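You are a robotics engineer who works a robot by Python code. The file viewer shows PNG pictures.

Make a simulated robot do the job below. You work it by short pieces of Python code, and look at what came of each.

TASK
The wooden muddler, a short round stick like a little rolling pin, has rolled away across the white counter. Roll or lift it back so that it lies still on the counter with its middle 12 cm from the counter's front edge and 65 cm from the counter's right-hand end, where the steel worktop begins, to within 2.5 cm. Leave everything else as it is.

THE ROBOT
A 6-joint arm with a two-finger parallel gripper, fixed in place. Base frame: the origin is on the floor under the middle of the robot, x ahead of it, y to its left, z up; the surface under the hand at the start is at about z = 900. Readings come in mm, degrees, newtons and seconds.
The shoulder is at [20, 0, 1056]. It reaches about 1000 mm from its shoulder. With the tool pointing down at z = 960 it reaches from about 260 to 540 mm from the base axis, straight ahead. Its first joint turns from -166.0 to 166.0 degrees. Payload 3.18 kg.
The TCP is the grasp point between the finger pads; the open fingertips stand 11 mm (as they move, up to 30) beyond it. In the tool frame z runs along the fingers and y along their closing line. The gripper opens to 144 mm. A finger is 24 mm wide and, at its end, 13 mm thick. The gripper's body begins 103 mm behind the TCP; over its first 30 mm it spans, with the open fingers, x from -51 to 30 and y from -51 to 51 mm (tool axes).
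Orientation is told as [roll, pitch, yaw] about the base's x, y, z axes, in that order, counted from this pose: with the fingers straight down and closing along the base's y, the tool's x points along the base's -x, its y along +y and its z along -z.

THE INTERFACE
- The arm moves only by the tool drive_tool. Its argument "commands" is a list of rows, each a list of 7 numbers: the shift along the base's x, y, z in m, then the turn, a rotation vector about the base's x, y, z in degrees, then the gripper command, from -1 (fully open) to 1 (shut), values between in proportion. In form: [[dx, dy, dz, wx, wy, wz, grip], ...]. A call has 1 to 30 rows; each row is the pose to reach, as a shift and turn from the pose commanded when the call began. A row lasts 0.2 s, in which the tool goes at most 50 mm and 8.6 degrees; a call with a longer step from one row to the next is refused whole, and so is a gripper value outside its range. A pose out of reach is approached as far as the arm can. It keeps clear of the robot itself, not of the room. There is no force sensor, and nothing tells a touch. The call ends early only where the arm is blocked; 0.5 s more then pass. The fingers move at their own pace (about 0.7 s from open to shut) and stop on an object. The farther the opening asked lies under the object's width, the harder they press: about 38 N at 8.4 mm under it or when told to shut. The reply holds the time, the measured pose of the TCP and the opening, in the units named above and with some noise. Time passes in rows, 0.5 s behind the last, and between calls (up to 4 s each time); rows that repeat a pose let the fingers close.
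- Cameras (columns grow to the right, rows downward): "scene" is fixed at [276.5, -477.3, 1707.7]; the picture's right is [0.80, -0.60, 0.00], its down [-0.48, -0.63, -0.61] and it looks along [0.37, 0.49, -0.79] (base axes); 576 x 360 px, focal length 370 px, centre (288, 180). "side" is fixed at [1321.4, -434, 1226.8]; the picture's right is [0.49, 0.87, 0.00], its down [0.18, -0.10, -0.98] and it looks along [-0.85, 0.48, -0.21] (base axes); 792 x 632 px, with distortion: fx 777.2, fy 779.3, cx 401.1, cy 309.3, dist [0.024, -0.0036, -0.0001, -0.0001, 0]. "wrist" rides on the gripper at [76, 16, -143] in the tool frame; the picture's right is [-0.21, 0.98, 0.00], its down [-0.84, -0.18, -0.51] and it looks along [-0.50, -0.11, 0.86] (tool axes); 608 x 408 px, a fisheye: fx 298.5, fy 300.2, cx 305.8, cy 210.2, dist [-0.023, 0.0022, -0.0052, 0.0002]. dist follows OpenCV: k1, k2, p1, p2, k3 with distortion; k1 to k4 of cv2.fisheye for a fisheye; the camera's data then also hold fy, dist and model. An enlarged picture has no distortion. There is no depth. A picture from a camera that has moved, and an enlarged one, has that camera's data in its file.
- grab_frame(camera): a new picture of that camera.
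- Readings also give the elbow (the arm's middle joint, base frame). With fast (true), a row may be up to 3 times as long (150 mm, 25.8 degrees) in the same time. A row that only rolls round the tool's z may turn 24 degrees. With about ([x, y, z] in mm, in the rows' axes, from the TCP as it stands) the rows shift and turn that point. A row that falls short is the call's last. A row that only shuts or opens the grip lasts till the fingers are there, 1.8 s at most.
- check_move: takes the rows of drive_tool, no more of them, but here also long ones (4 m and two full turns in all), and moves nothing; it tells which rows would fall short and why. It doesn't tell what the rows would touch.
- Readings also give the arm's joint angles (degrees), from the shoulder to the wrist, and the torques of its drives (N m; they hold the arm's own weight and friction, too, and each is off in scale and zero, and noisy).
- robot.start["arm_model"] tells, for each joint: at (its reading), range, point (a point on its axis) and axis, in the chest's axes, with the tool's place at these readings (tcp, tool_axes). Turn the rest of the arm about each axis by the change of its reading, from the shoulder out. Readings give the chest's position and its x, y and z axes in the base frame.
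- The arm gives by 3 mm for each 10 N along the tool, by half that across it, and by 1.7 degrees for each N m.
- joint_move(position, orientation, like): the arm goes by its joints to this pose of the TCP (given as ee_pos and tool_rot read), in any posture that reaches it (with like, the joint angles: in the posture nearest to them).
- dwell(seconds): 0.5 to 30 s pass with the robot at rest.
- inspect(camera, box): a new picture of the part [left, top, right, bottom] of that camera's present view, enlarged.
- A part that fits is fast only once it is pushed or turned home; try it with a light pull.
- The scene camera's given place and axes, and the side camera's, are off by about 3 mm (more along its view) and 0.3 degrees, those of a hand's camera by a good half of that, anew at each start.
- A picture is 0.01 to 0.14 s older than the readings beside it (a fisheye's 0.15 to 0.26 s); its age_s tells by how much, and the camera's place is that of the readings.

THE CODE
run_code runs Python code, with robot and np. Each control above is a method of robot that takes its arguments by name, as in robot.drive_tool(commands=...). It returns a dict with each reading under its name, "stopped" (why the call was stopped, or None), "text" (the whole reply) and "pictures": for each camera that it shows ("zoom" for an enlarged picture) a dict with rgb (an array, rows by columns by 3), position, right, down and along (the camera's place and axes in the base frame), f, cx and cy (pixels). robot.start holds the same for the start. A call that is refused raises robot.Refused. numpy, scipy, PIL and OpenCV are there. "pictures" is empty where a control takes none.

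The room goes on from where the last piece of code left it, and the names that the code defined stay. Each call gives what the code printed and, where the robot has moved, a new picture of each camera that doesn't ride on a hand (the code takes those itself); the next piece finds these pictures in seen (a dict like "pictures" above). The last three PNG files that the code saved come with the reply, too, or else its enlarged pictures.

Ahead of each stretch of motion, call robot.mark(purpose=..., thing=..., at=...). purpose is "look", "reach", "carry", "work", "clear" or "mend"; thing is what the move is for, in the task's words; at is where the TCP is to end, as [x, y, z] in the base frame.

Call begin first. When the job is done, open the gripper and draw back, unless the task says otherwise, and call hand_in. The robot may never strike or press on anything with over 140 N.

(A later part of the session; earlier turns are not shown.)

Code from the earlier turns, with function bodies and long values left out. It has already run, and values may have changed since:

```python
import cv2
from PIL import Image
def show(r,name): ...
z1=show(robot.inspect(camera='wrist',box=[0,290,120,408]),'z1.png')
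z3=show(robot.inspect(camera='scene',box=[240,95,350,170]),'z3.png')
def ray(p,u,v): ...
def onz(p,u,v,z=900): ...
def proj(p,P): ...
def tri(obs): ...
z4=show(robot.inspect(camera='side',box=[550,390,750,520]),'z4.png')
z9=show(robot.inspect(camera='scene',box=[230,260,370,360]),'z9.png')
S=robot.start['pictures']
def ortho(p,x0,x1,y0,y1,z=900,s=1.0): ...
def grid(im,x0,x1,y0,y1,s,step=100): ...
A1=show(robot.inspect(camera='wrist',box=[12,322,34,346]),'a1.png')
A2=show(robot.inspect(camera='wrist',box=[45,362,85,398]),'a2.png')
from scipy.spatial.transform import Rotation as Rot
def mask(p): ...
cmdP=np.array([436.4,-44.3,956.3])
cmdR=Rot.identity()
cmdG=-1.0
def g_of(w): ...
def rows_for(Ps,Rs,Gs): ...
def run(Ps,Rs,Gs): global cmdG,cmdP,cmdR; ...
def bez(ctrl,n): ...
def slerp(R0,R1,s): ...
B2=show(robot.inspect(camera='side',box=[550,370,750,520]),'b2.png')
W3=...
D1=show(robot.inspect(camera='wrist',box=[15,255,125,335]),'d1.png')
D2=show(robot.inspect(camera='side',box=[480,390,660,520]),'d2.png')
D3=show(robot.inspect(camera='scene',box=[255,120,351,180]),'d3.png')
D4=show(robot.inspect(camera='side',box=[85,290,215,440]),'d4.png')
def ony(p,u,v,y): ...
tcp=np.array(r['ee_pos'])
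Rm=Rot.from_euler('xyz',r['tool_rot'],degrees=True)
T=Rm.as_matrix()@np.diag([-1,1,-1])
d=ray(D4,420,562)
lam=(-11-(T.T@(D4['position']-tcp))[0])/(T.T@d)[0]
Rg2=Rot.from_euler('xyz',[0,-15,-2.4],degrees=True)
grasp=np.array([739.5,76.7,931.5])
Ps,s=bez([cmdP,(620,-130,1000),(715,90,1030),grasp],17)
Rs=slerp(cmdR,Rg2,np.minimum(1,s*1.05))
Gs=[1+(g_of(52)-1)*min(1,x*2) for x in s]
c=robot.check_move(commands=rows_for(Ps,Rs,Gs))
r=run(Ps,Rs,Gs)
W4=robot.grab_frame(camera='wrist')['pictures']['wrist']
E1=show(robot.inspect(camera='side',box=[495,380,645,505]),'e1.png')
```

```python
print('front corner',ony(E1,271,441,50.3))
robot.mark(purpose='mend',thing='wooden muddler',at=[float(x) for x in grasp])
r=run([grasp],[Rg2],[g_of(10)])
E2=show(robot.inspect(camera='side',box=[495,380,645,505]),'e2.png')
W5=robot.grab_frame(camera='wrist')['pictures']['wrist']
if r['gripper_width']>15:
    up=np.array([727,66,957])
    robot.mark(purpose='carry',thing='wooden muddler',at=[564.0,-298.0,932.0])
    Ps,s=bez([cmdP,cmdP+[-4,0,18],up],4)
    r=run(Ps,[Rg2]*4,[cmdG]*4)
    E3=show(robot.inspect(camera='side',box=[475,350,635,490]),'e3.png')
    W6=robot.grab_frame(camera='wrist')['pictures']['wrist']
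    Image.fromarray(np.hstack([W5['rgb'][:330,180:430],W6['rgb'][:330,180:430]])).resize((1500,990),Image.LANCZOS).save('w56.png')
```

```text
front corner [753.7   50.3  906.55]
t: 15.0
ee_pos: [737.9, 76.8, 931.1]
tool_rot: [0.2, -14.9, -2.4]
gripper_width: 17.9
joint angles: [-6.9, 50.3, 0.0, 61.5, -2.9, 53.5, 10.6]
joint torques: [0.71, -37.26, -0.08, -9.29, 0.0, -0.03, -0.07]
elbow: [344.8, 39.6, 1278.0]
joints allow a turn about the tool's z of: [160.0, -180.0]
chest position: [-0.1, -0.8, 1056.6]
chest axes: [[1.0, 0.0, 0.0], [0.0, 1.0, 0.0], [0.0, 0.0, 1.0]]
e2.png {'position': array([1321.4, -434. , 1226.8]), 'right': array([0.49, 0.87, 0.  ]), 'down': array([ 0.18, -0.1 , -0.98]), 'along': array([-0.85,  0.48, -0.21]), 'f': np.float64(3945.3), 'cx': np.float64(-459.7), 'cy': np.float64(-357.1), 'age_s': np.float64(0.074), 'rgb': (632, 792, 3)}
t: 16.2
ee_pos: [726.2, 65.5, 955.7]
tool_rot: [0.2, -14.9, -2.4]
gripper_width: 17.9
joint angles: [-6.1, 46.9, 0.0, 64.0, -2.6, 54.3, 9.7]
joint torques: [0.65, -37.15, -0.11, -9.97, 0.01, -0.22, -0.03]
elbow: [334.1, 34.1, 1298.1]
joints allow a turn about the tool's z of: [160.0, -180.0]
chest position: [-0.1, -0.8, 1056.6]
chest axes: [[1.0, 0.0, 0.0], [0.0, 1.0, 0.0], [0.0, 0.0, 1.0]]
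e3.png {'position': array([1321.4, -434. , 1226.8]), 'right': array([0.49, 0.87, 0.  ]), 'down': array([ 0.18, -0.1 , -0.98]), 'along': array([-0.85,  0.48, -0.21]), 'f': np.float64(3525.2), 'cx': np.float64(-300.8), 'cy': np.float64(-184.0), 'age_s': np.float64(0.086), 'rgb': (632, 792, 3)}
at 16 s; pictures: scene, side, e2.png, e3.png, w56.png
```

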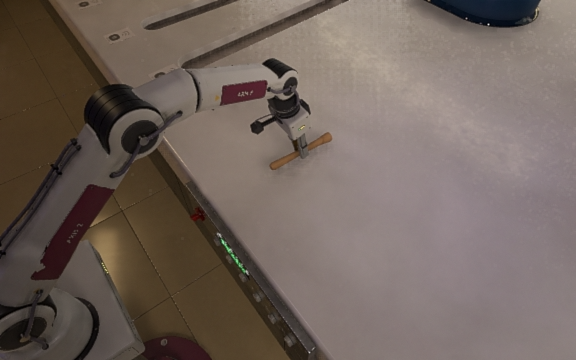

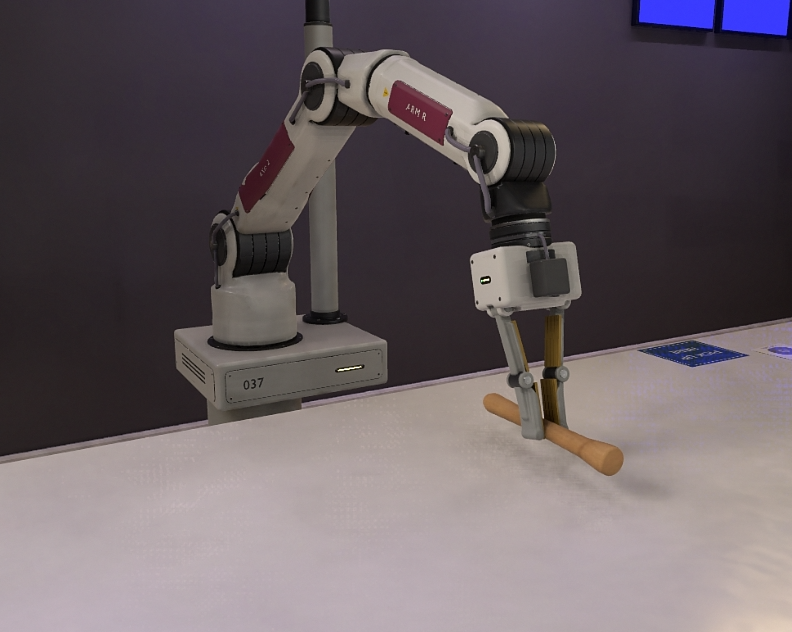

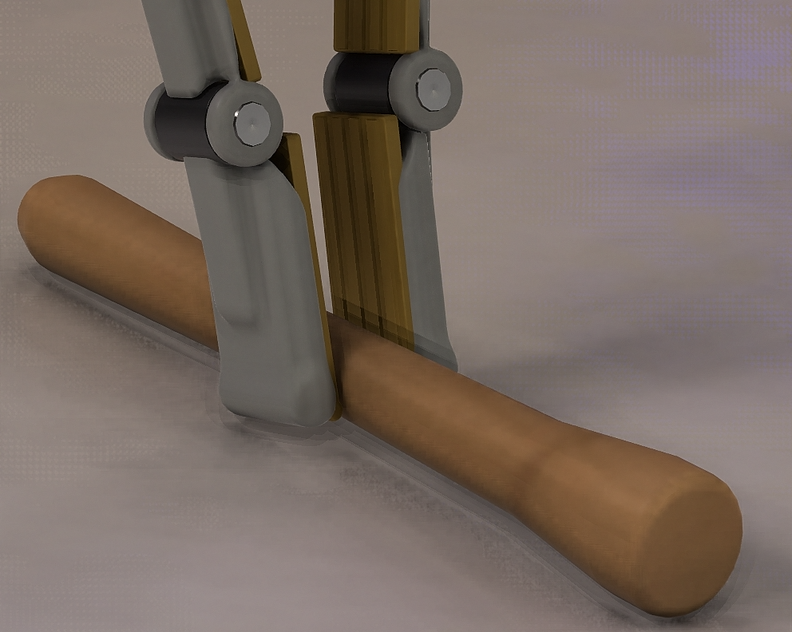

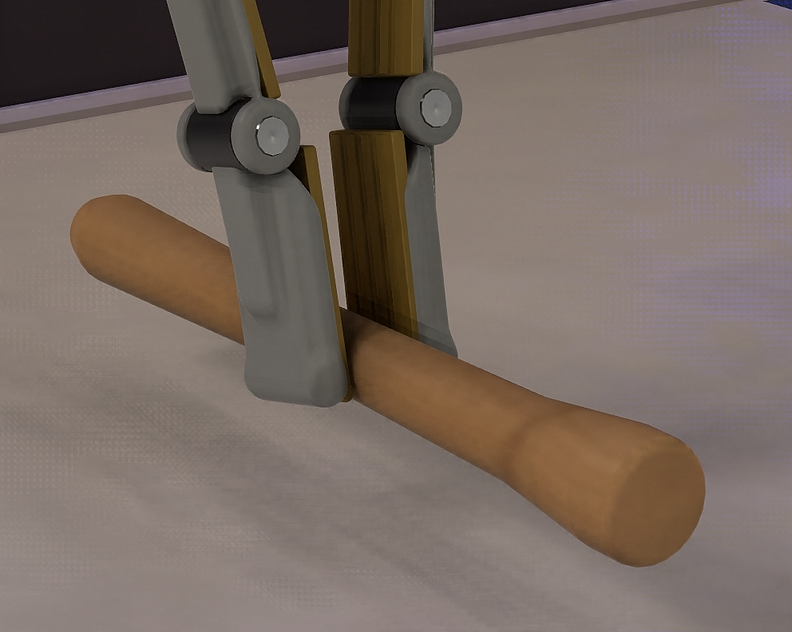

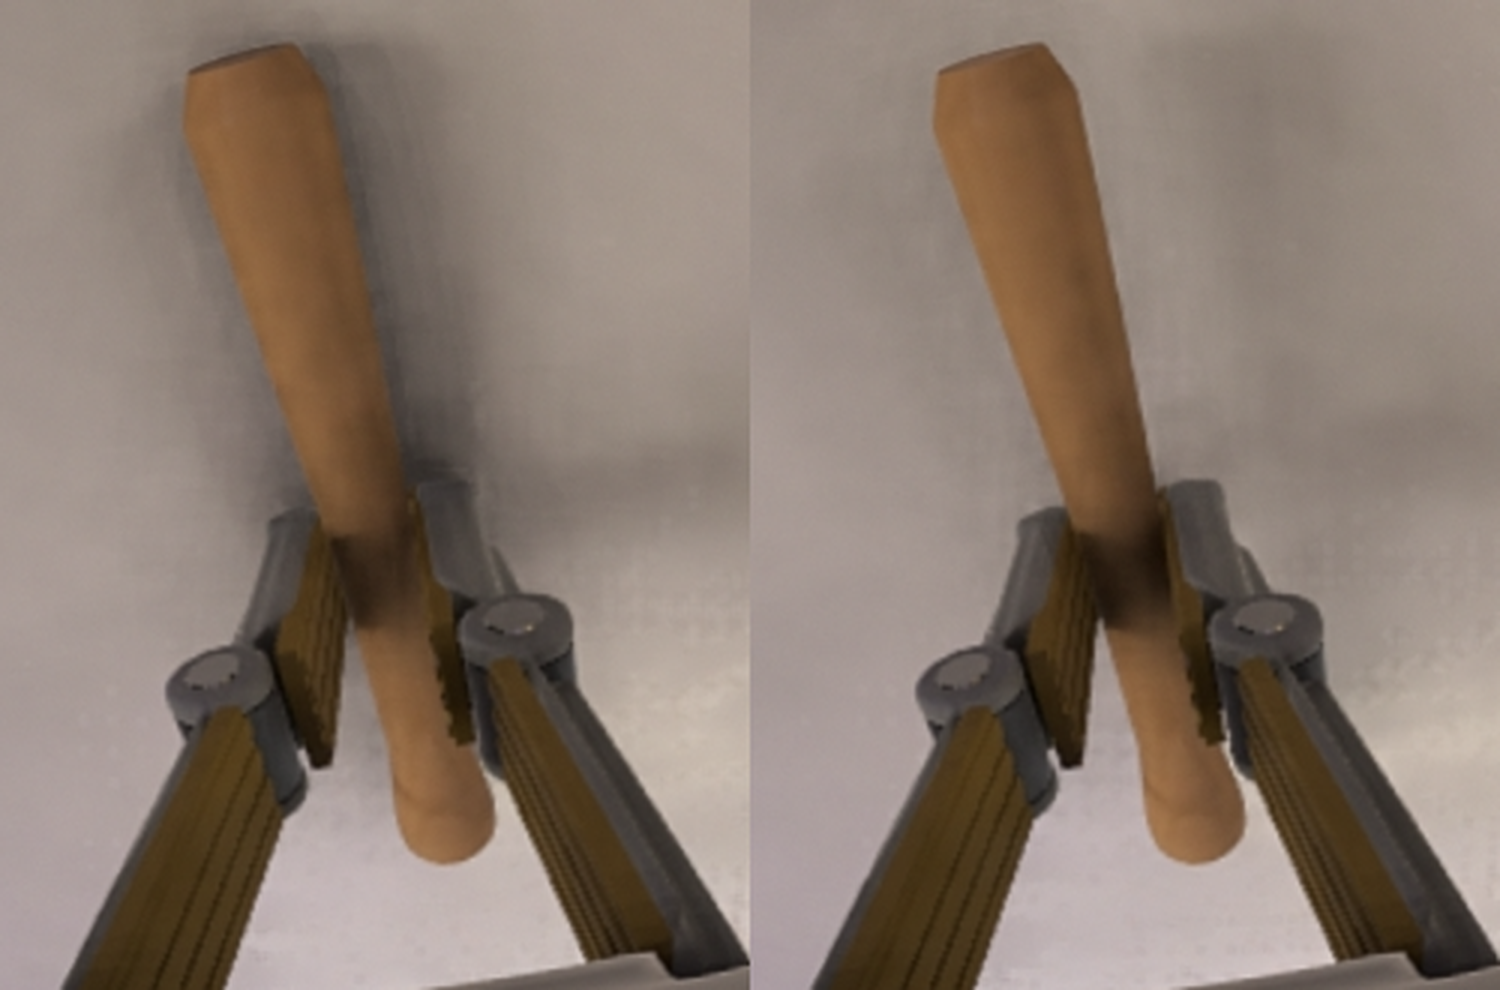

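```python
place=np.array([564.3,-298,931.2])
Ps,s=bez([cmdP,(680,-40,975),(566,-296,985),place],18)
Rs=[Rg2]*len(Ps); Gs=[cmdG]*len(Ps)
print(np.round(Ps), max(np.linalg.norm(np.diff([cmdP]+Ps,axis=0),axis=1)))
c=robot.check_move(commands=rows_for(Ps,Rs,Gs)); print(c['text'])
if 'every row is in reach' in c['text']:
    robot.mark(purpose='carry',thing='wooden muddler',at=[float(x) for x in place])
    r=run(Ps,Rs,Gs)
    W7=robot.grab_frame(camera='wrist')['pictures']['wrist']
    Image.fromarray(W7['rgb']).resize((1216,816),Image.LANCZOS).save('w7.png')
    F1=show(robot.inspect(camera='side',box=[75,400,225,525]),'f1.png')
    F2=show(robot.inspect(camera='wrist',box=[20,265,130,360]),'f2.png')
```

```text
[[ 726.   63.  958.]
 [ 721.   53.  959.]
 [ 715.   38.  961.]
 [ 706.   19.  963.]
 [ 696.   -5.  966.]
 [ 684.  -31.  968.]
 [ 671.  -60.  970.]
 [ 658.  -90.  971.]
 [ 644. -122.  971.]
 [ 630. -153.  971.]
 [ 616. -183.  970.]
 [ 603. -212.  968.]
 [ 591. -238.  964.]
 [ 581. -261.  959.]
 [ 573. -280.  952.]
 [ 567. -292.  943.]
 [ 565. -297.  935.]
 [ 564. -298.  931.]] 34.17099522197697
every row is in reach
t: 20.0
ee_pos: [565.0, -298.0, 931.5]
tool_rot: [0.2, -14.9, -2.4]
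gripper_width: 17.9
joint angles: [31.8, 36.2, 0.0, 89.0, 10.9, 42.3, -36.8]
joint torques: [0.27, -30.61, -0.01, -8.92, 0.02, 0.08, 0.09]
elbow: [245.3, -138.8, 1352.0]
joints allow a turn about the tool's z of: [210.0, -130.0]
chest position: [-0.1, -0.8, 1056.6]
chest axes: [[1.0, 0.0, 0.0], [0.0, 1.0, 0.0], [0.0, 0.0, 1.0]]
f1.png {'position': array([1321.4, -434. , 1226.8]), 'right': array([0.49, 0.87, 0.  ]), 'down': array([ 0.18, -0.1 , -0.98]), 'along': array([-0.85,  0.48, -0.21]), 'f': np.float64(3950.5), 'cx': np.float64(1667.2), 'cy': np.float64(-457.9), 'age_s': np.float64(0.12), 'rgb': (632, 792, 3)}
f2.png {'position': array([ 454.9, -277.7, 1050.2]), 'right': array([0.24, 0.97, 0.06]), 'down': array([ 0.68, -0.21,  0.71]), 'along': array([ 0.7 , -0.13, -0.7 ]), 'f': np.float64(532.4), 'cx': np.float64(972.5), 'cy': np.float64(-6.1), 'age_s': np.float64(0.215), 'rgb': (608, 608, 3)}
at 20 s; pictures: scene, side, w7.png, f1.png, f2.png
```

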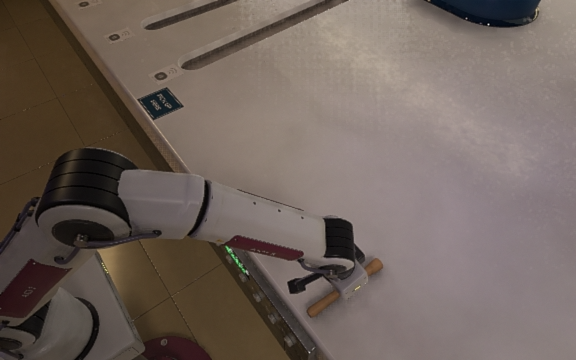

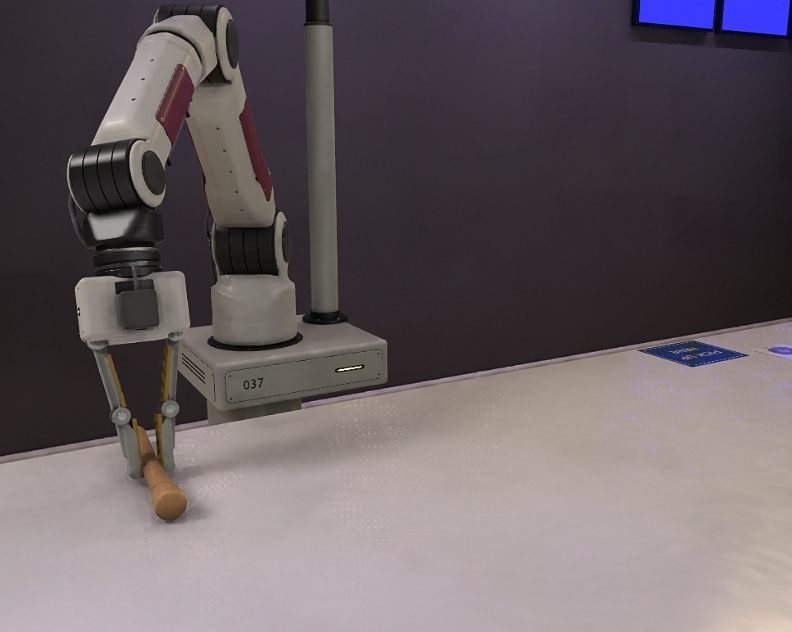

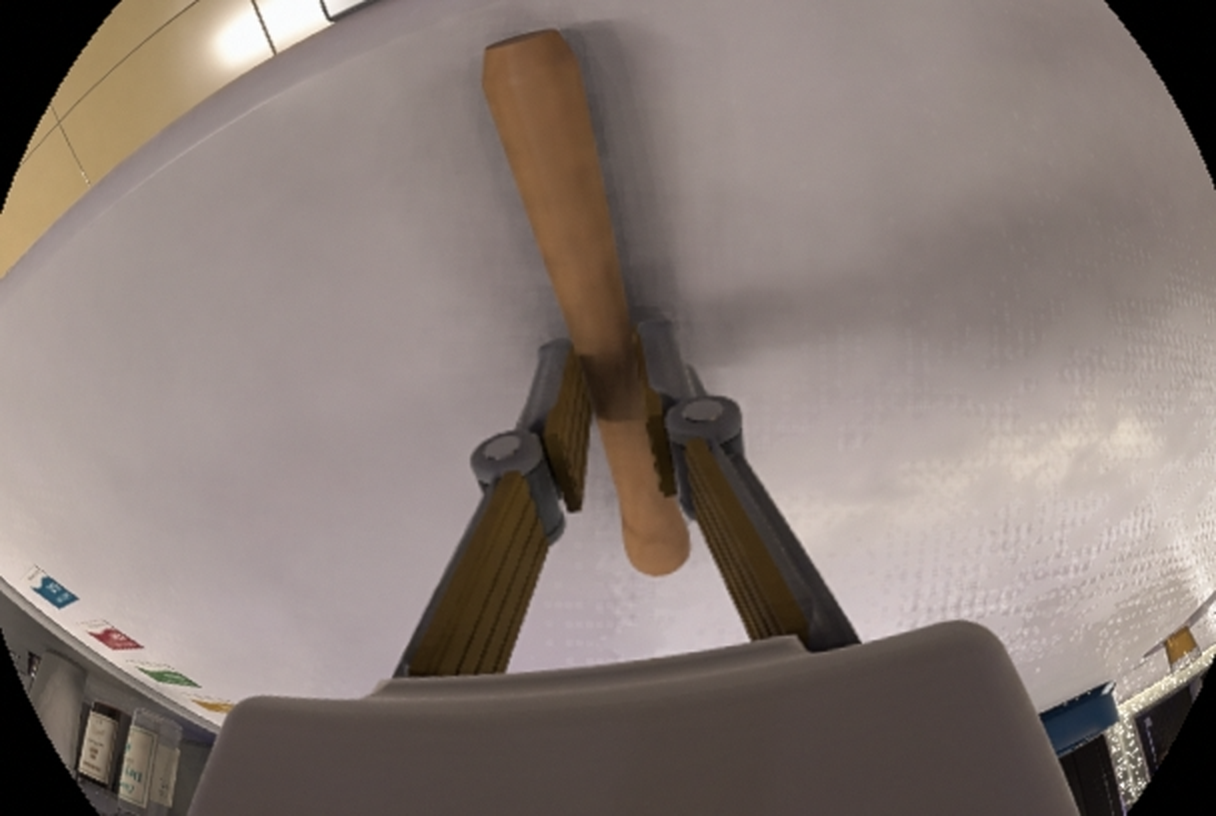

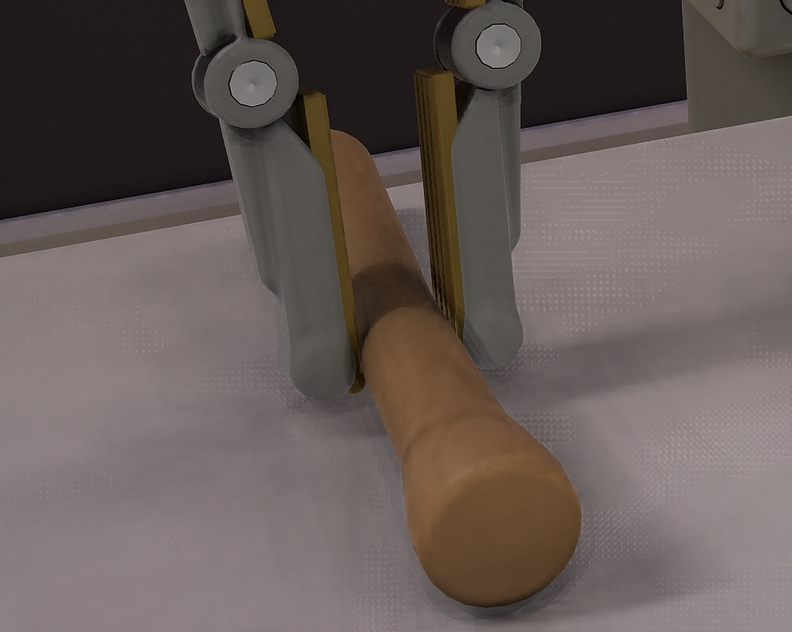

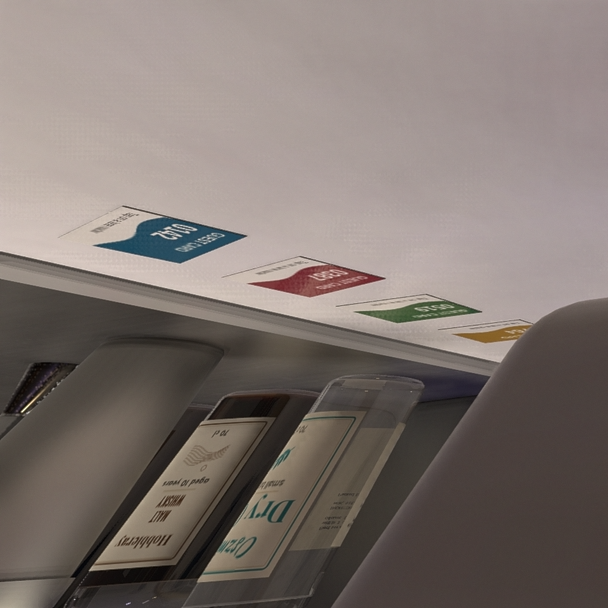

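```python
G1=show(robot.inspect(camera='wrist',box=[60,330,100,370]),'g1.png')
G2=show(robot.inspect(camera='wrist',box=[30,305,62,340]),'g2.png')
for nm,c in {'blue':[(58,237),(123,206),(247,236),(179,263)],'red':[(219,277),(301,256),(385,279),(307,297)]}.items():
    P=[onz(F2,*q,900.8) for q in c]
    print(nm,[p[:2] for p in P],[round(np.linalg.norm(P[i]-P[(i+1)%len(P)]),1) for i in range(len(P))])
import matplotlib; matplotlib.use('Agg'); import matplotlib.pyplot as plt
fig,axs=plt.subplots(2,1,figsize=(14,9))
for nm,p,x0,x1 in [('A2',A2,850,1000),('A1',A1,680,900),('D1',D1,700,950),('F2',F2,700,950),('G1',G1,850,950),('G2',G2,720,800)]:
    b=(x0,x1,-1060,-900); im=ortho(p,*b,s=4).astype(float).mean((0,2)); ys=np.arange(-900,-1060,-0.25)
    axs[0].plot(ys,im/im[:60].mean(),label=nm)
axs[0].legend(); axs[0].grid(); axs[0].set_xticks(np.arange(-1060,-899,10))
for nm,p,y0,y1 in [('W7',W7,-450,-370),('W3',W3,-500,-400),('W0',S['wrist'],-500,-350),('z9',z9,-390,-365)]:
    b=(420,490,y0,y1); im=ortho(p,*b,s=4).astype(float).mean((1,2)); xs=np.arange(490,420,-0.25)
    axs[1].plot(xs,im/im[:40].mean(),label=nm)
axs[1].legend(); axs[1].grid(); plt.savefig('prof.png')
```

```text
g1.png {'position': array([ 454.9, -277.7, 1050.2]), 'right': array([0.24, 0.97, 0.06]), 'down': array([ 0.68, -0.21,  0.71]), 'along': array([ 0.7 , -0.13, -0.7 ]), 'f': np.float64(1444.6), 'cx': np.float64(1918.7), 'cy': np.float64(-696.0), 'age_s': np.float64(0.215), 'rgb': (608, 608, 3)}
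g2.png {'position': array([ 454.9, -277.7, 1050.2]), 'right': array([0.24, 0.97, 0.06]), 'down': array([ 0.68, -0.21,  0.71]), 'along': array([ 0.7 , -0.13, -0.7 ]), 'f': np.float64(1434.0), 'cx': np.float64(2269.1), 'cy': np.float64(-548.6), 'age_s': np.float64(0.215), 'rgb': (608, 608, 3)}
blue [array([ 641.79, -871.48]), array([ 626.2 , -793.22]), array([ 676.53, -782.71]), array([ 692.73, -863.46])] [np.float64(79.8), np.float64(51.4), np.float64(82.4), np.float64(51.6)]
red [array([ 719.2 , -871.49]), array([ 710.71, -789.11]), array([ 762.6 , -785.41]), array([ 770.85, -867.24])] [np.float64(82.8), np.float64(52.0), np.float64(82.2), np.float64(51.8)]
Traceback (most recent call last):
  File "code19", line 7, in <module>
    import matplotlib; matplotlib.use('Agg'); import matplotlib.pyplot as plt
    ^^^^^^^^^^^^^^^^^
ModuleNotFoundError: No module named 'matplotlib'
at 20 s; pictures: g1.png, g2.png
```

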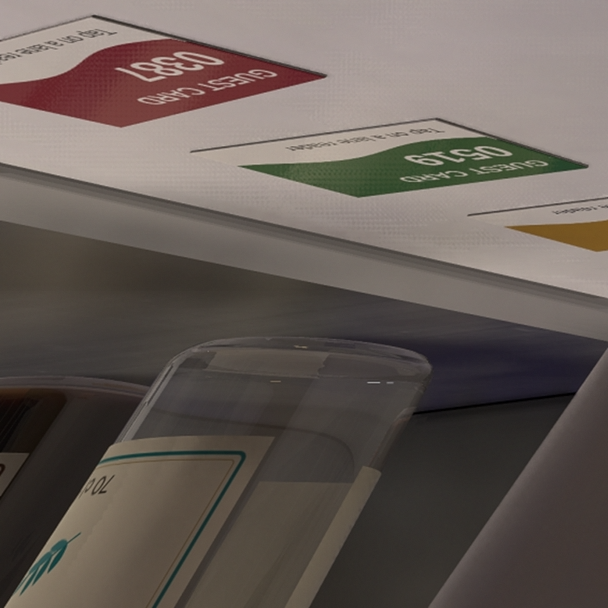

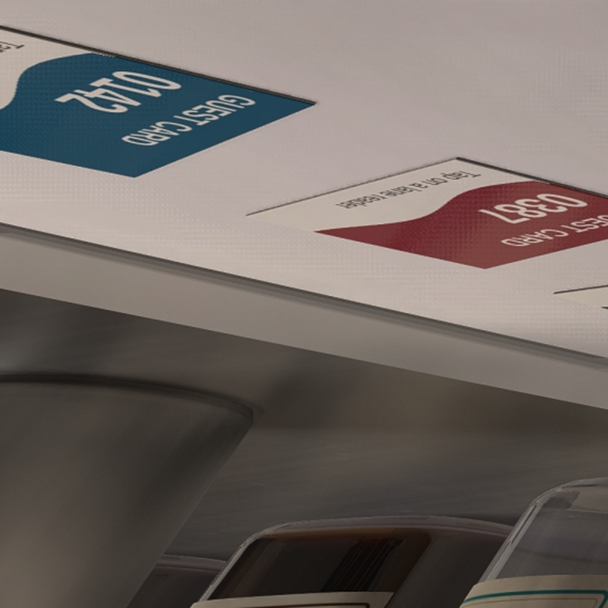

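```python
from scipy.optimize import least_squares
views={0:[A2,A1,z1],1:[D1],2:[F2,G1,G2]}
obs=[ # (view,pic,point,u,v)
(0,A2,'g0',116,220),(0,A2,'g1',276,208),(0,A2,'g2',370,255),(0,A2,'g3',217,266),(0,A2,'r1',78,117),(0,A2,'r2',211,170),(0,A2,'r3',77,198),
(0,A2,'y0',288,287),(0,A2,'y1',438,278),(0,A2,'y2',517,318),(0,A2,'y3',372,326),
(0,A1,'b1',136,29),(0,A1,'b2',198,54),(0,A1,'b3',153,69),
(1,D1,'b0',49,176),(1,D1,'b1',121,142),(1,D1,'b2',253,174),(1,D1,'b3',181,203),(1,D1,'r0',226,217),(1,D1,'r1',307,194),(1,D1,'r2',397,217),(1,D1,'r3',319,237),
(1,D1,'g0',345,247),(1,D1,'g1',440,234),(1,D1,'g2',496,251),(1,D1,'g3',407,263),(1,D1,'y1',534,258),(1,D1,'y2',577,273),(1,D1,'y3',499,283),
(2,F2,'b0',58,237),(2,F2,'b1',123,206),(2,G2,'b2',317,103),(2,G2,'b3',135,177),(2,G2,'r0',246,215),(2,G2,'r1',457,158),(2,G2,'r3',486,269),(2,G1,'r1',93,16),(2,G1,'r2',327,76),(2,G1,'r3',122,127),
(2,G1,'g0',190,151),(2,G1,'g1',438,119),(2,G1,'g2',589,167),(2,G1,'g3',359,198),(2,G1,'y0',468,215)]
near=[(0,A2,0,222),(0,A2,240,316),(0,A2,478,409),(1,D1,0,194),(1,D1,280,254),(1,D1,558,313),(2,G2,0,222),(2,G2,607,356),(2,G1,0,161),(2,G1,607,297)]
far=[(0,A2,0,271),(0,A2,450,438),(1,D1,0,220),(2,G2,0,290),(2,G2,607,408),(2,G1,0,220),(2,G1,607,341)]
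names=sorted({o[2] for o in obs})
def adj(p,d):
    R=Rot.from_rotvec(d[3:],degrees=True); q=dict(p); q['position']=p['position']+d[:3]
    for k in('right','down','along'): q[k]=R.apply(p[k])
    return q
def res(x,size):
    D=x[:18].reshape(3,6); pts={n:np.r_[x[18+2*i:20+2*i],900.8] for i,n in enumerate(names)}
    out=list((D/np.array([2,2,2,.25,.25,.25])).ravel())
    for v,p,n,u,w in obs:
        a,b=proj(adj(p,D[v]),pts[n]); out+=[(a-u)/1.2,(b-w)/1.2]
    if size:
        for c in 'brgy':
            for i,L in enumerate([85.6,54,85.6,54]): out.append((np.linalg.norm(pts[c+str(i)]-pts[c+str((i+1)%4)])-L)/0.7)
    return np.array(out)
x0=np.r_[np.zeros(18),np.concatenate([next(onz(p,u,w)[:2] for v,p,m,u,w in obs if m==n) for n in names])]
for size in(False,True):
    so=least_squares(res,x0,args=(size,),loss='soft_l1'); D=so.x[:18].reshape(3,6)
    pts={n:so.x[18+2*i:20+2*i] for i,n in enumerate(names)}
    print('size',size,'cost',so.cost); print(D)
    print([[round(np.linalg.norm(pts[c+str(i)]-pts[c+str((i+1)%4)]),1) for i in range(4)] for c in 'rg'])
    print('near',np.array([onz(adj(p,D[v]),u,w)[1] for v,p,u,w in near]))
    print('far on 900',np.array([onz(adj(p,D[v]),u,w)[1] for v,p,u,w in far]))
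    print('far on 912',np.array([onz(adj(p,D[v]),u,w,912)[1] for v,p,u,w in far]))
for nm,p,y0,y1 in [('W7',W7,-450,-370),('W3',W3,-460,-400),('W0',S['wrist'],-500,-350),('z9',z9,-390,-365)]:
    b=(430,470,y0,y1); im=ortho(p,*b,s=0.5).astype(float).mean(1); print(nm,[(int(x),int(v[0]-v[2]),int(v.mean())) for x,v in zip(np.arange(470,430,-2),im)])
```

```text
size False cost 4.862888224572847
[[-0.1  -0.6   0.24 -0.08 -0.03 -0.03]
 [ 0.46  0.24 -0.42  0.07 -0.04  0.  ]
 [-0.35  0.34  1.33 -0.14 -0.02  0.01]]
[[np.float64(83.6), np.float64(52.5), np.float64(85.5), np.float64(53.3)], [np.float64(83.5), np.float64(53.0), np.float64(84.9), np.float64(54.4)]]
near [-941.37 -940.57 -939.23 -939.75 -941.19 -941.83 -939.68 -937.76 -938.3
 -938.16]
far on 900 [-1000.98 -1000.48  -994.01 -1003.25  -999.62 -1001.08 -1000.67]
far on 912 [-942.91 -942.44 -946.54 -945.77 -942.42 -943.77 -943.39]
size True cost 7.822129410824738
[[-0.4  -0.08  0.41 -0.2  -0.02 -0.01]
 [ 0.5   0.05  0.34 -0.04 -0.07 -0.02]
 [-0.1   0.03  2.42 -0.19 -0.05 -0.01]]
[[np.float64(85.4), np.float64(53.6), np.float64(85.9), np.float64(53.8)], [np.float64(85.5), np.float64(53.9), np.float64(85.6), np.float64(54.2)]]
near [-950.29 -949.33 -947.8  -948.21 -949.96 -951.16 -948.02 -946.53 -946.87
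 -947.36]
far on 900 [-1011.06 -1010.23 -1003.59 -1012.71 -1009.55 -1010.79 -1011.12]
far on 912 [-952.41 -951.63 -955.7  -954.91 -952.   -953.15 -953.45]
W7 [(470, 16, 147), (468, 16, 147), (466, 16, 147), (464, 16, 148), (462, 16, 148), (460, 15, 150), (458, 14, 142), (456, 14, 140), (454, 14, 135), (452, 18, 130), (450, 42, 137), (448, 61, 147), (446, 61, 150), (444, 61, 152), (442, 60, 152), (440, 60, 152), (438, 61, 152), (436, 61, 150), (434, 62, 148), (432, 63, 145)]
W3 [(470, 16, 156), (468, 16, 156), (466, 17, 156), (464, 17, 156), (462, 17, 155), (460, 17, 195), (458, 15, 154), (456, 14, 148), (454, 14, 145), (452, 15, 140), (450, 20, 135), (448, 37, 135), (446, 55, 151), (444, 62, 143), (442, 65, 143), (440, 66, 143), (438, 65, 144), (436, 65, 144), (434, 65, 145), (432, 65, 146)]
W0 [(470, 16, 154), (468, 16, 154), (466, 16, 154), (464, 16, 154), (462, 17, 154), (460, 16, 154), (458, 16, 153), (456, 15, 152), (454, 15, 148), (452, 15, 145), (450, 15, 140), (448, 17, 135), (446, 20, 125), (444, 27, 119), (442, 35, 123), (440, 40, 128), (438, 43, 130), (436, 45, 132), (434, 47, 133), (432, 48, 134)]
z9 [(470, 18, 116), (468, 19, 116), (466, 19, 117), (464, 19, 117), (462, 19, 117), (460, 19, 118), (458, 19, 117), (456, 17, 120), (454, 17, 117), (452, 16, 109), (450, 15, 105), (448, 16, 103), (446, 17, 95), (444, 21, 84), (442, 20, 70), (440, 18, 61), (438, 17, 55), (436, 16, 50), (434, 15, 43), (432, 13, 36)]
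at 20 s; pictures: none, as the robot has not moved
```

```python
back=np.array([500,-255,1060])
Ps,s=bez([cmdP,cmdP+[-14,0,80],back],8)
Gs=[g_of(50+94*np.clip((P[2]-950)/80,0,1)) for P in Ps]
Ps=[cmdP.copy(),cmdP.copy()]+Ps; Gs=[g_of(26),g_of(50)]+Gs; Rs=[Rg2]*len(Ps)
print(np.round(Ps),np.round(Gs,2))
c=robot.check_move(commands=rows_for(Ps,Rs,Gs)); print(c['text'])
if 'every row is in reach' in c['text']:
    robot.mark(purpose='clear',thing='wooden muddler',at=[float(x) for x in back])
    r=run(Ps,Rs,Gs)
    W8=robot.grab_frame(camera='wrist')['pictures']['wrist']
    Image.fromarray(W8['rgb']).resize((1216,816),Image.LANCZOS).save('w8.png')
    H1=show(robot.inspect(camera='side',box=[75,400,225,525]),'h1.png')
    H2=show(robot.inspect(camera='scene',box=[280,245,408,325]),'h2.png')
```

```text
[[ 564. -298.  931.]
 [ 564. -298.  931.]
 [ 563. -298.  938.]
 [ 559. -297.  955.]
 [ 552. -294.  978.]
 [ 541. -287. 1004.]
 [ 528. -278. 1027.]
 [ 514. -267. 1045.]
 [ 504. -258. 1056.]
 [ 500. -255. 1060.]] [ 0.64  0.31  0.31  0.23 -0.16 -0.57 -0.95 -1.   -1.   -1.  ]
every row is in reach
t: 23.3
ee_pos: [498.9, -253.8, 1058.9]
tool_rot: [0.0, -15.1, -2.3]
gripper_width: 143.9
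joint angles: [31.6, 18.0, 0.0, 96.2, 9.1, 52.9, -33.8]
joint torques: [-0.03, -23.28, -0.17, -9.45, 0.12, -0.13, 0.04]
elbow: [155.9, -85.1, 1419.6]
joints allow a turn about the tool's z of: [200.0, -140.0]
chest position: [-0.1, -0.8, 1056.6]
chest axes: [[1.0, 0.0, 0.0], [0.0, 1.0, 0.0], [0.0, 0.0, 1.0]]
h1.png {'position': array([1321.4, -434. , 1226.8]), 'right': array([0.49, 0.87, 0.  ]), 'down': array([ 0.18, -0.1 , -0.98]), 'along': array([-0.85,  0.48, -0.21]), 'f': np.float64(3950.5), 'cx': np.float64(1667.2), 'cy': np.float64(-457.9), 'age_s': np.float64(0.073), 'rgb': (632, 792, 3)}
h2.png {'position': array([ 276.5, -477.3, 1707.7]), 'right': array([ 0.8, -0.6,  0. ]), 'down': array([-0.48, -0.63, -0.61]), 'along': array([ 0.37,  0.49, -0.79]), 'f': np.float64(1664.7), 'cx': np.float64(36.0), 'cy': np.float64(-292.5), 'age_s': np.float64(0.102), 'rgb': (360, 576, 3)}
at 23 s; pictures: scene, side, w8.png, h1.png, h2.png
```

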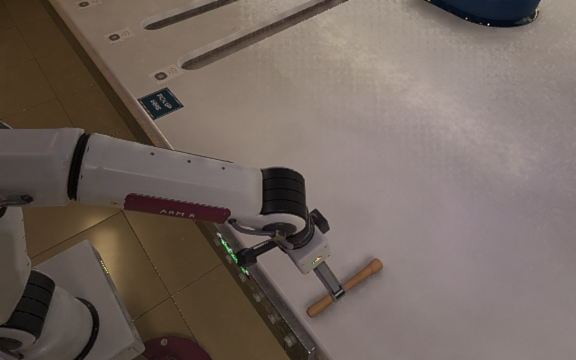

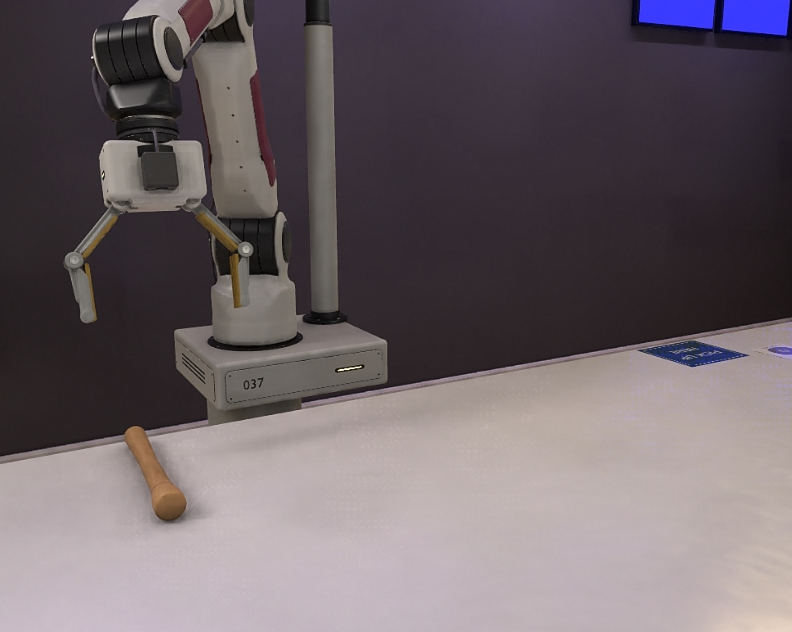

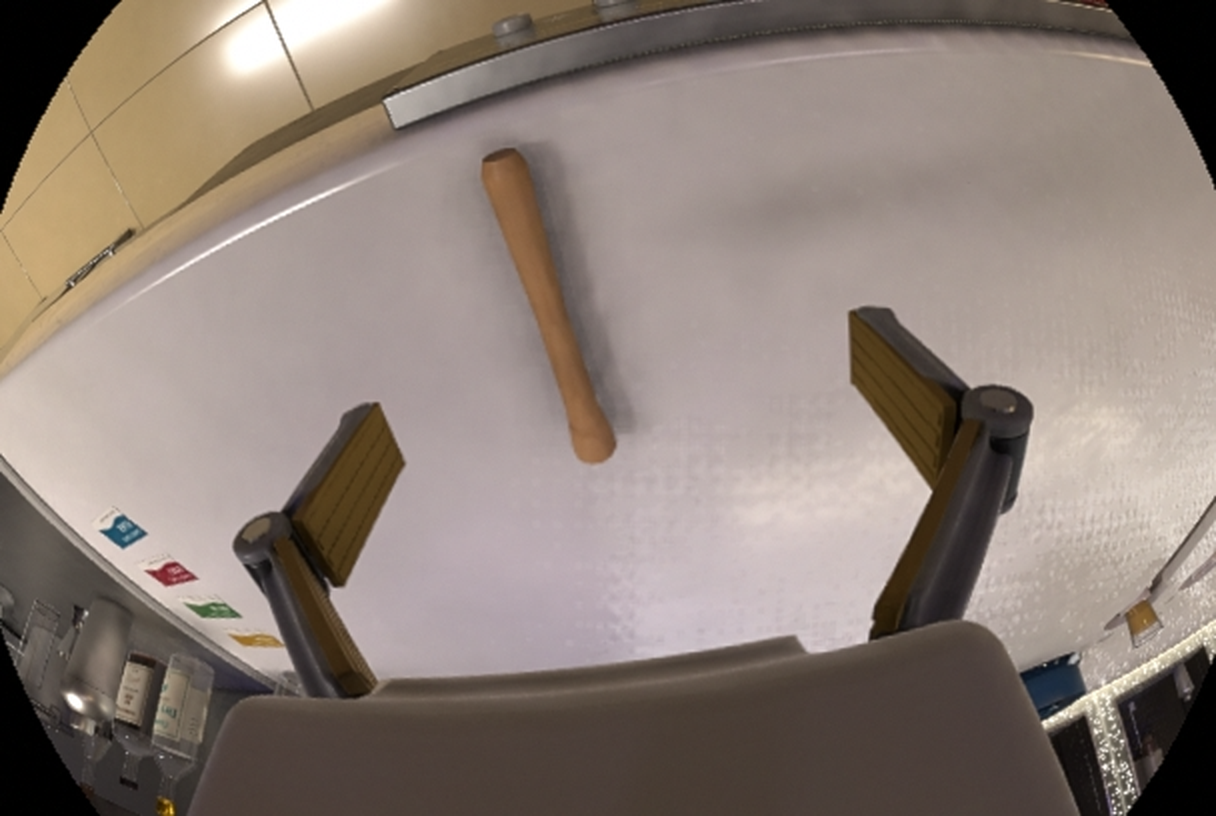

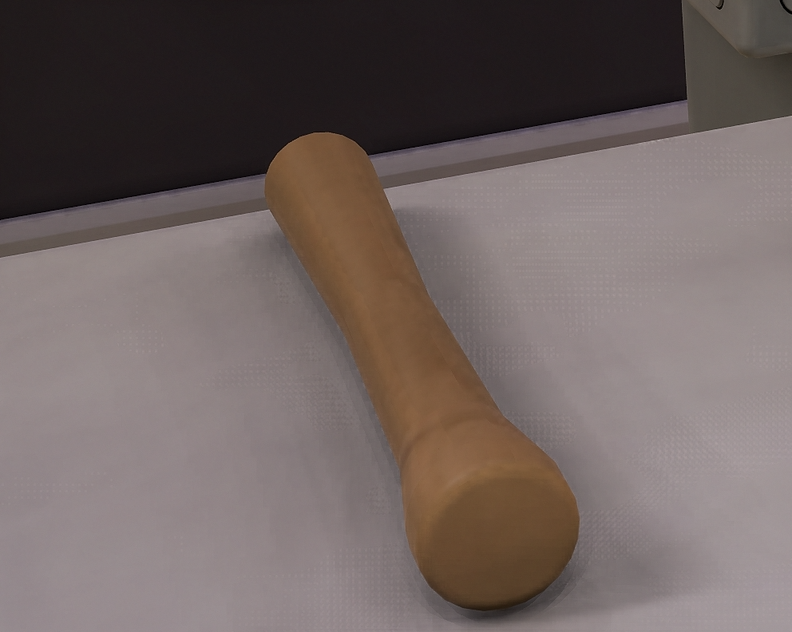

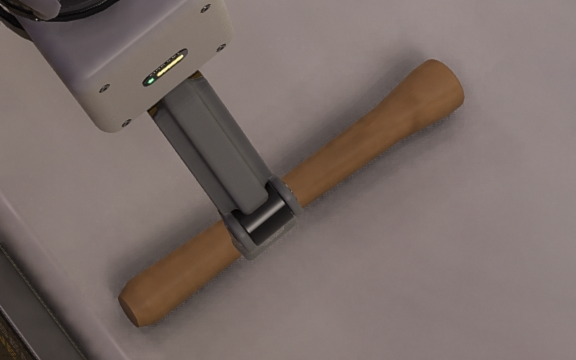

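```python
J0=robot.inspect(camera='side',box=[75,400,225,525])['pictures']['zoom']
m0,m1=mask(H1),mask(J0)
print('centroid shift px',np.argwhere(m1[130:,250:600]).mean(0)-np.argwhere(m0[130:,250:600]).mean(0))
a=onz(H2,128,310,911.5); b_=onz(H2,449,82,914.5); print('scene ends',a,b_,(a+b_)/2)
a=onz(W8,500/2,155/2,911.5); b2=onz(H1,495,540,914.5); print('wrist near end',a,'side far end',b2)
J1=show(robot.inspect(camera='wrist',box=[12,200,130,330]),'j1.png')
b=(400,1000,-1050,-150)
im=ortho(W8,*b,s=1.5)
for y in(-298,-948): c=int((b[3]-y)*1.5); cv2.line(im,(c,int((b[1]-600)*1.5)),(c,int((b[1]-540)*1.5)),(255,0,0),1)
for x in(449,569): rr=int((b[1]-x)*1.5); cv2.line(im,(int((b[3]+260)*1.5),rr),(int((b[3]+420)*1.5),rr),(255,0,0),1)
Image.fromarray(grid(im,*b,1.5)).save('o8.png')
```

```text
centroid shift px [-0.01 -0.01]
scene ends [ 467.05 -297.31  911.5 ] [ 670.85 -307.39  914.5 ] [ 568.95 -302.35  913.  ]
wrist near end [ 470.19 -291.72  911.5 ] side far end [ 672.94 -302.58  914.5 ]
j1.png {'position': array([ 389. , -233. , 1176.9]), 'right': array([0.24, 0.97, 0.05]), 'down': array([ 0.67, -0.21,  0.71]), 'along': array([ 0.7 , -0.14, -0.7 ]), 'f': np.float64(533.6), 'cx': np.float64(968.1), 'cy': np.float64(122.1), 'age_s': np.float64(0.201), 'rgb': (608, 608, 3)}
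at 23 s; pictures: j1.png, o8.png
```

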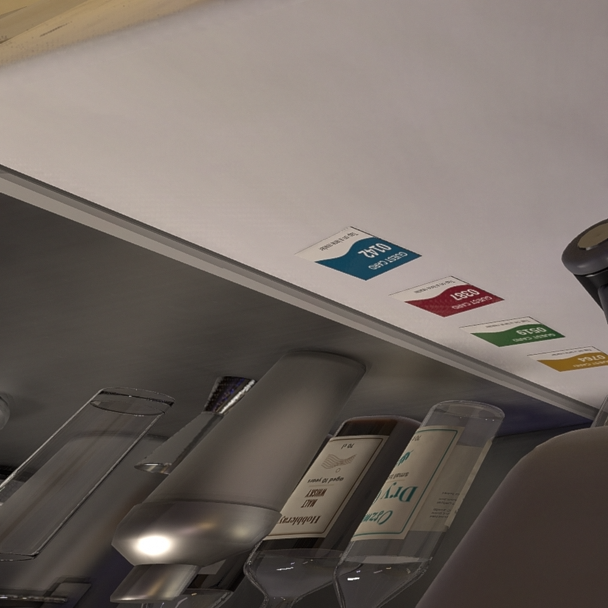

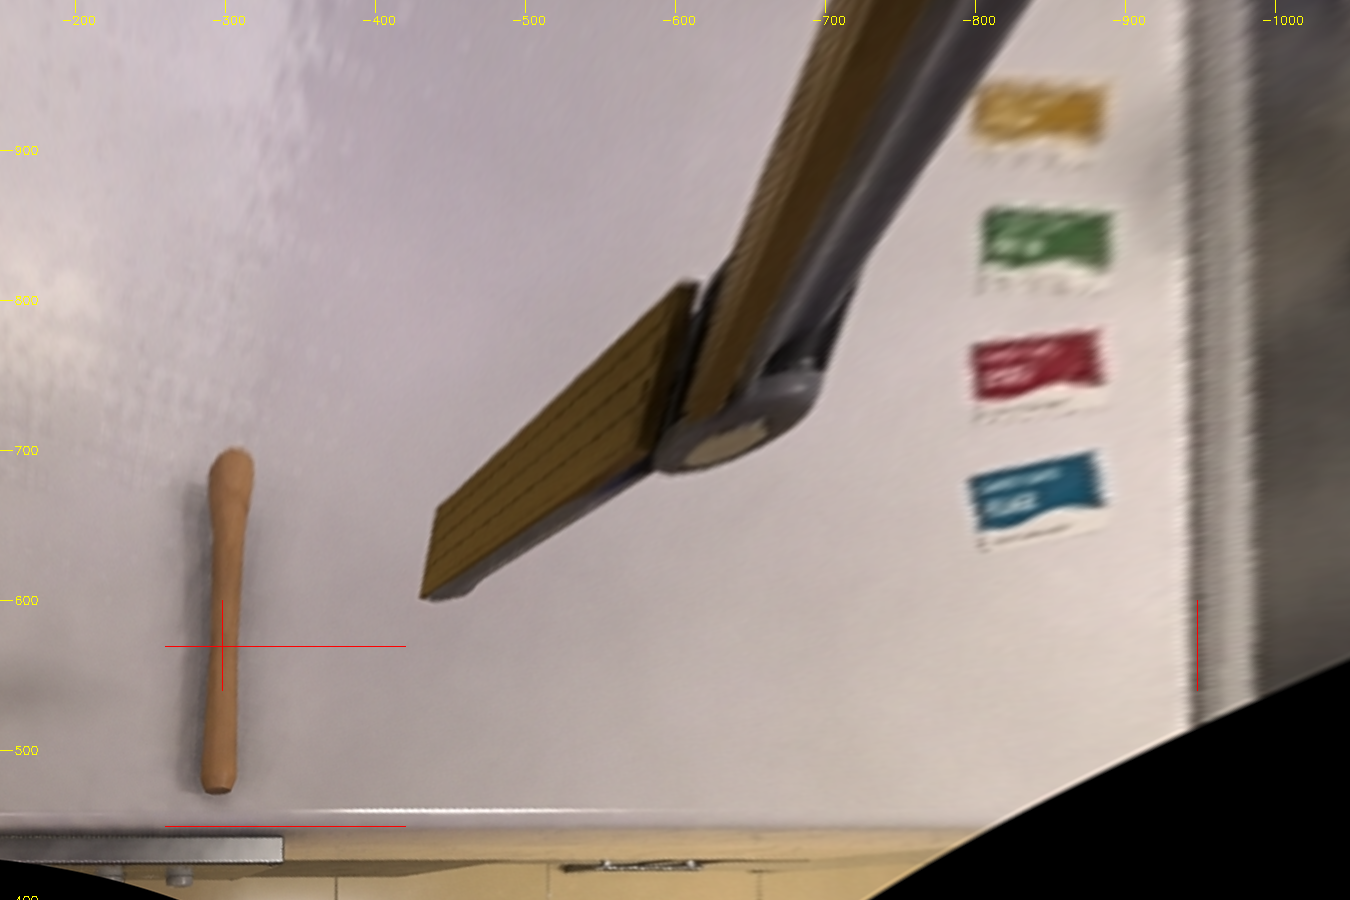

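Request:
hand_in()

```text
Handed in.
```

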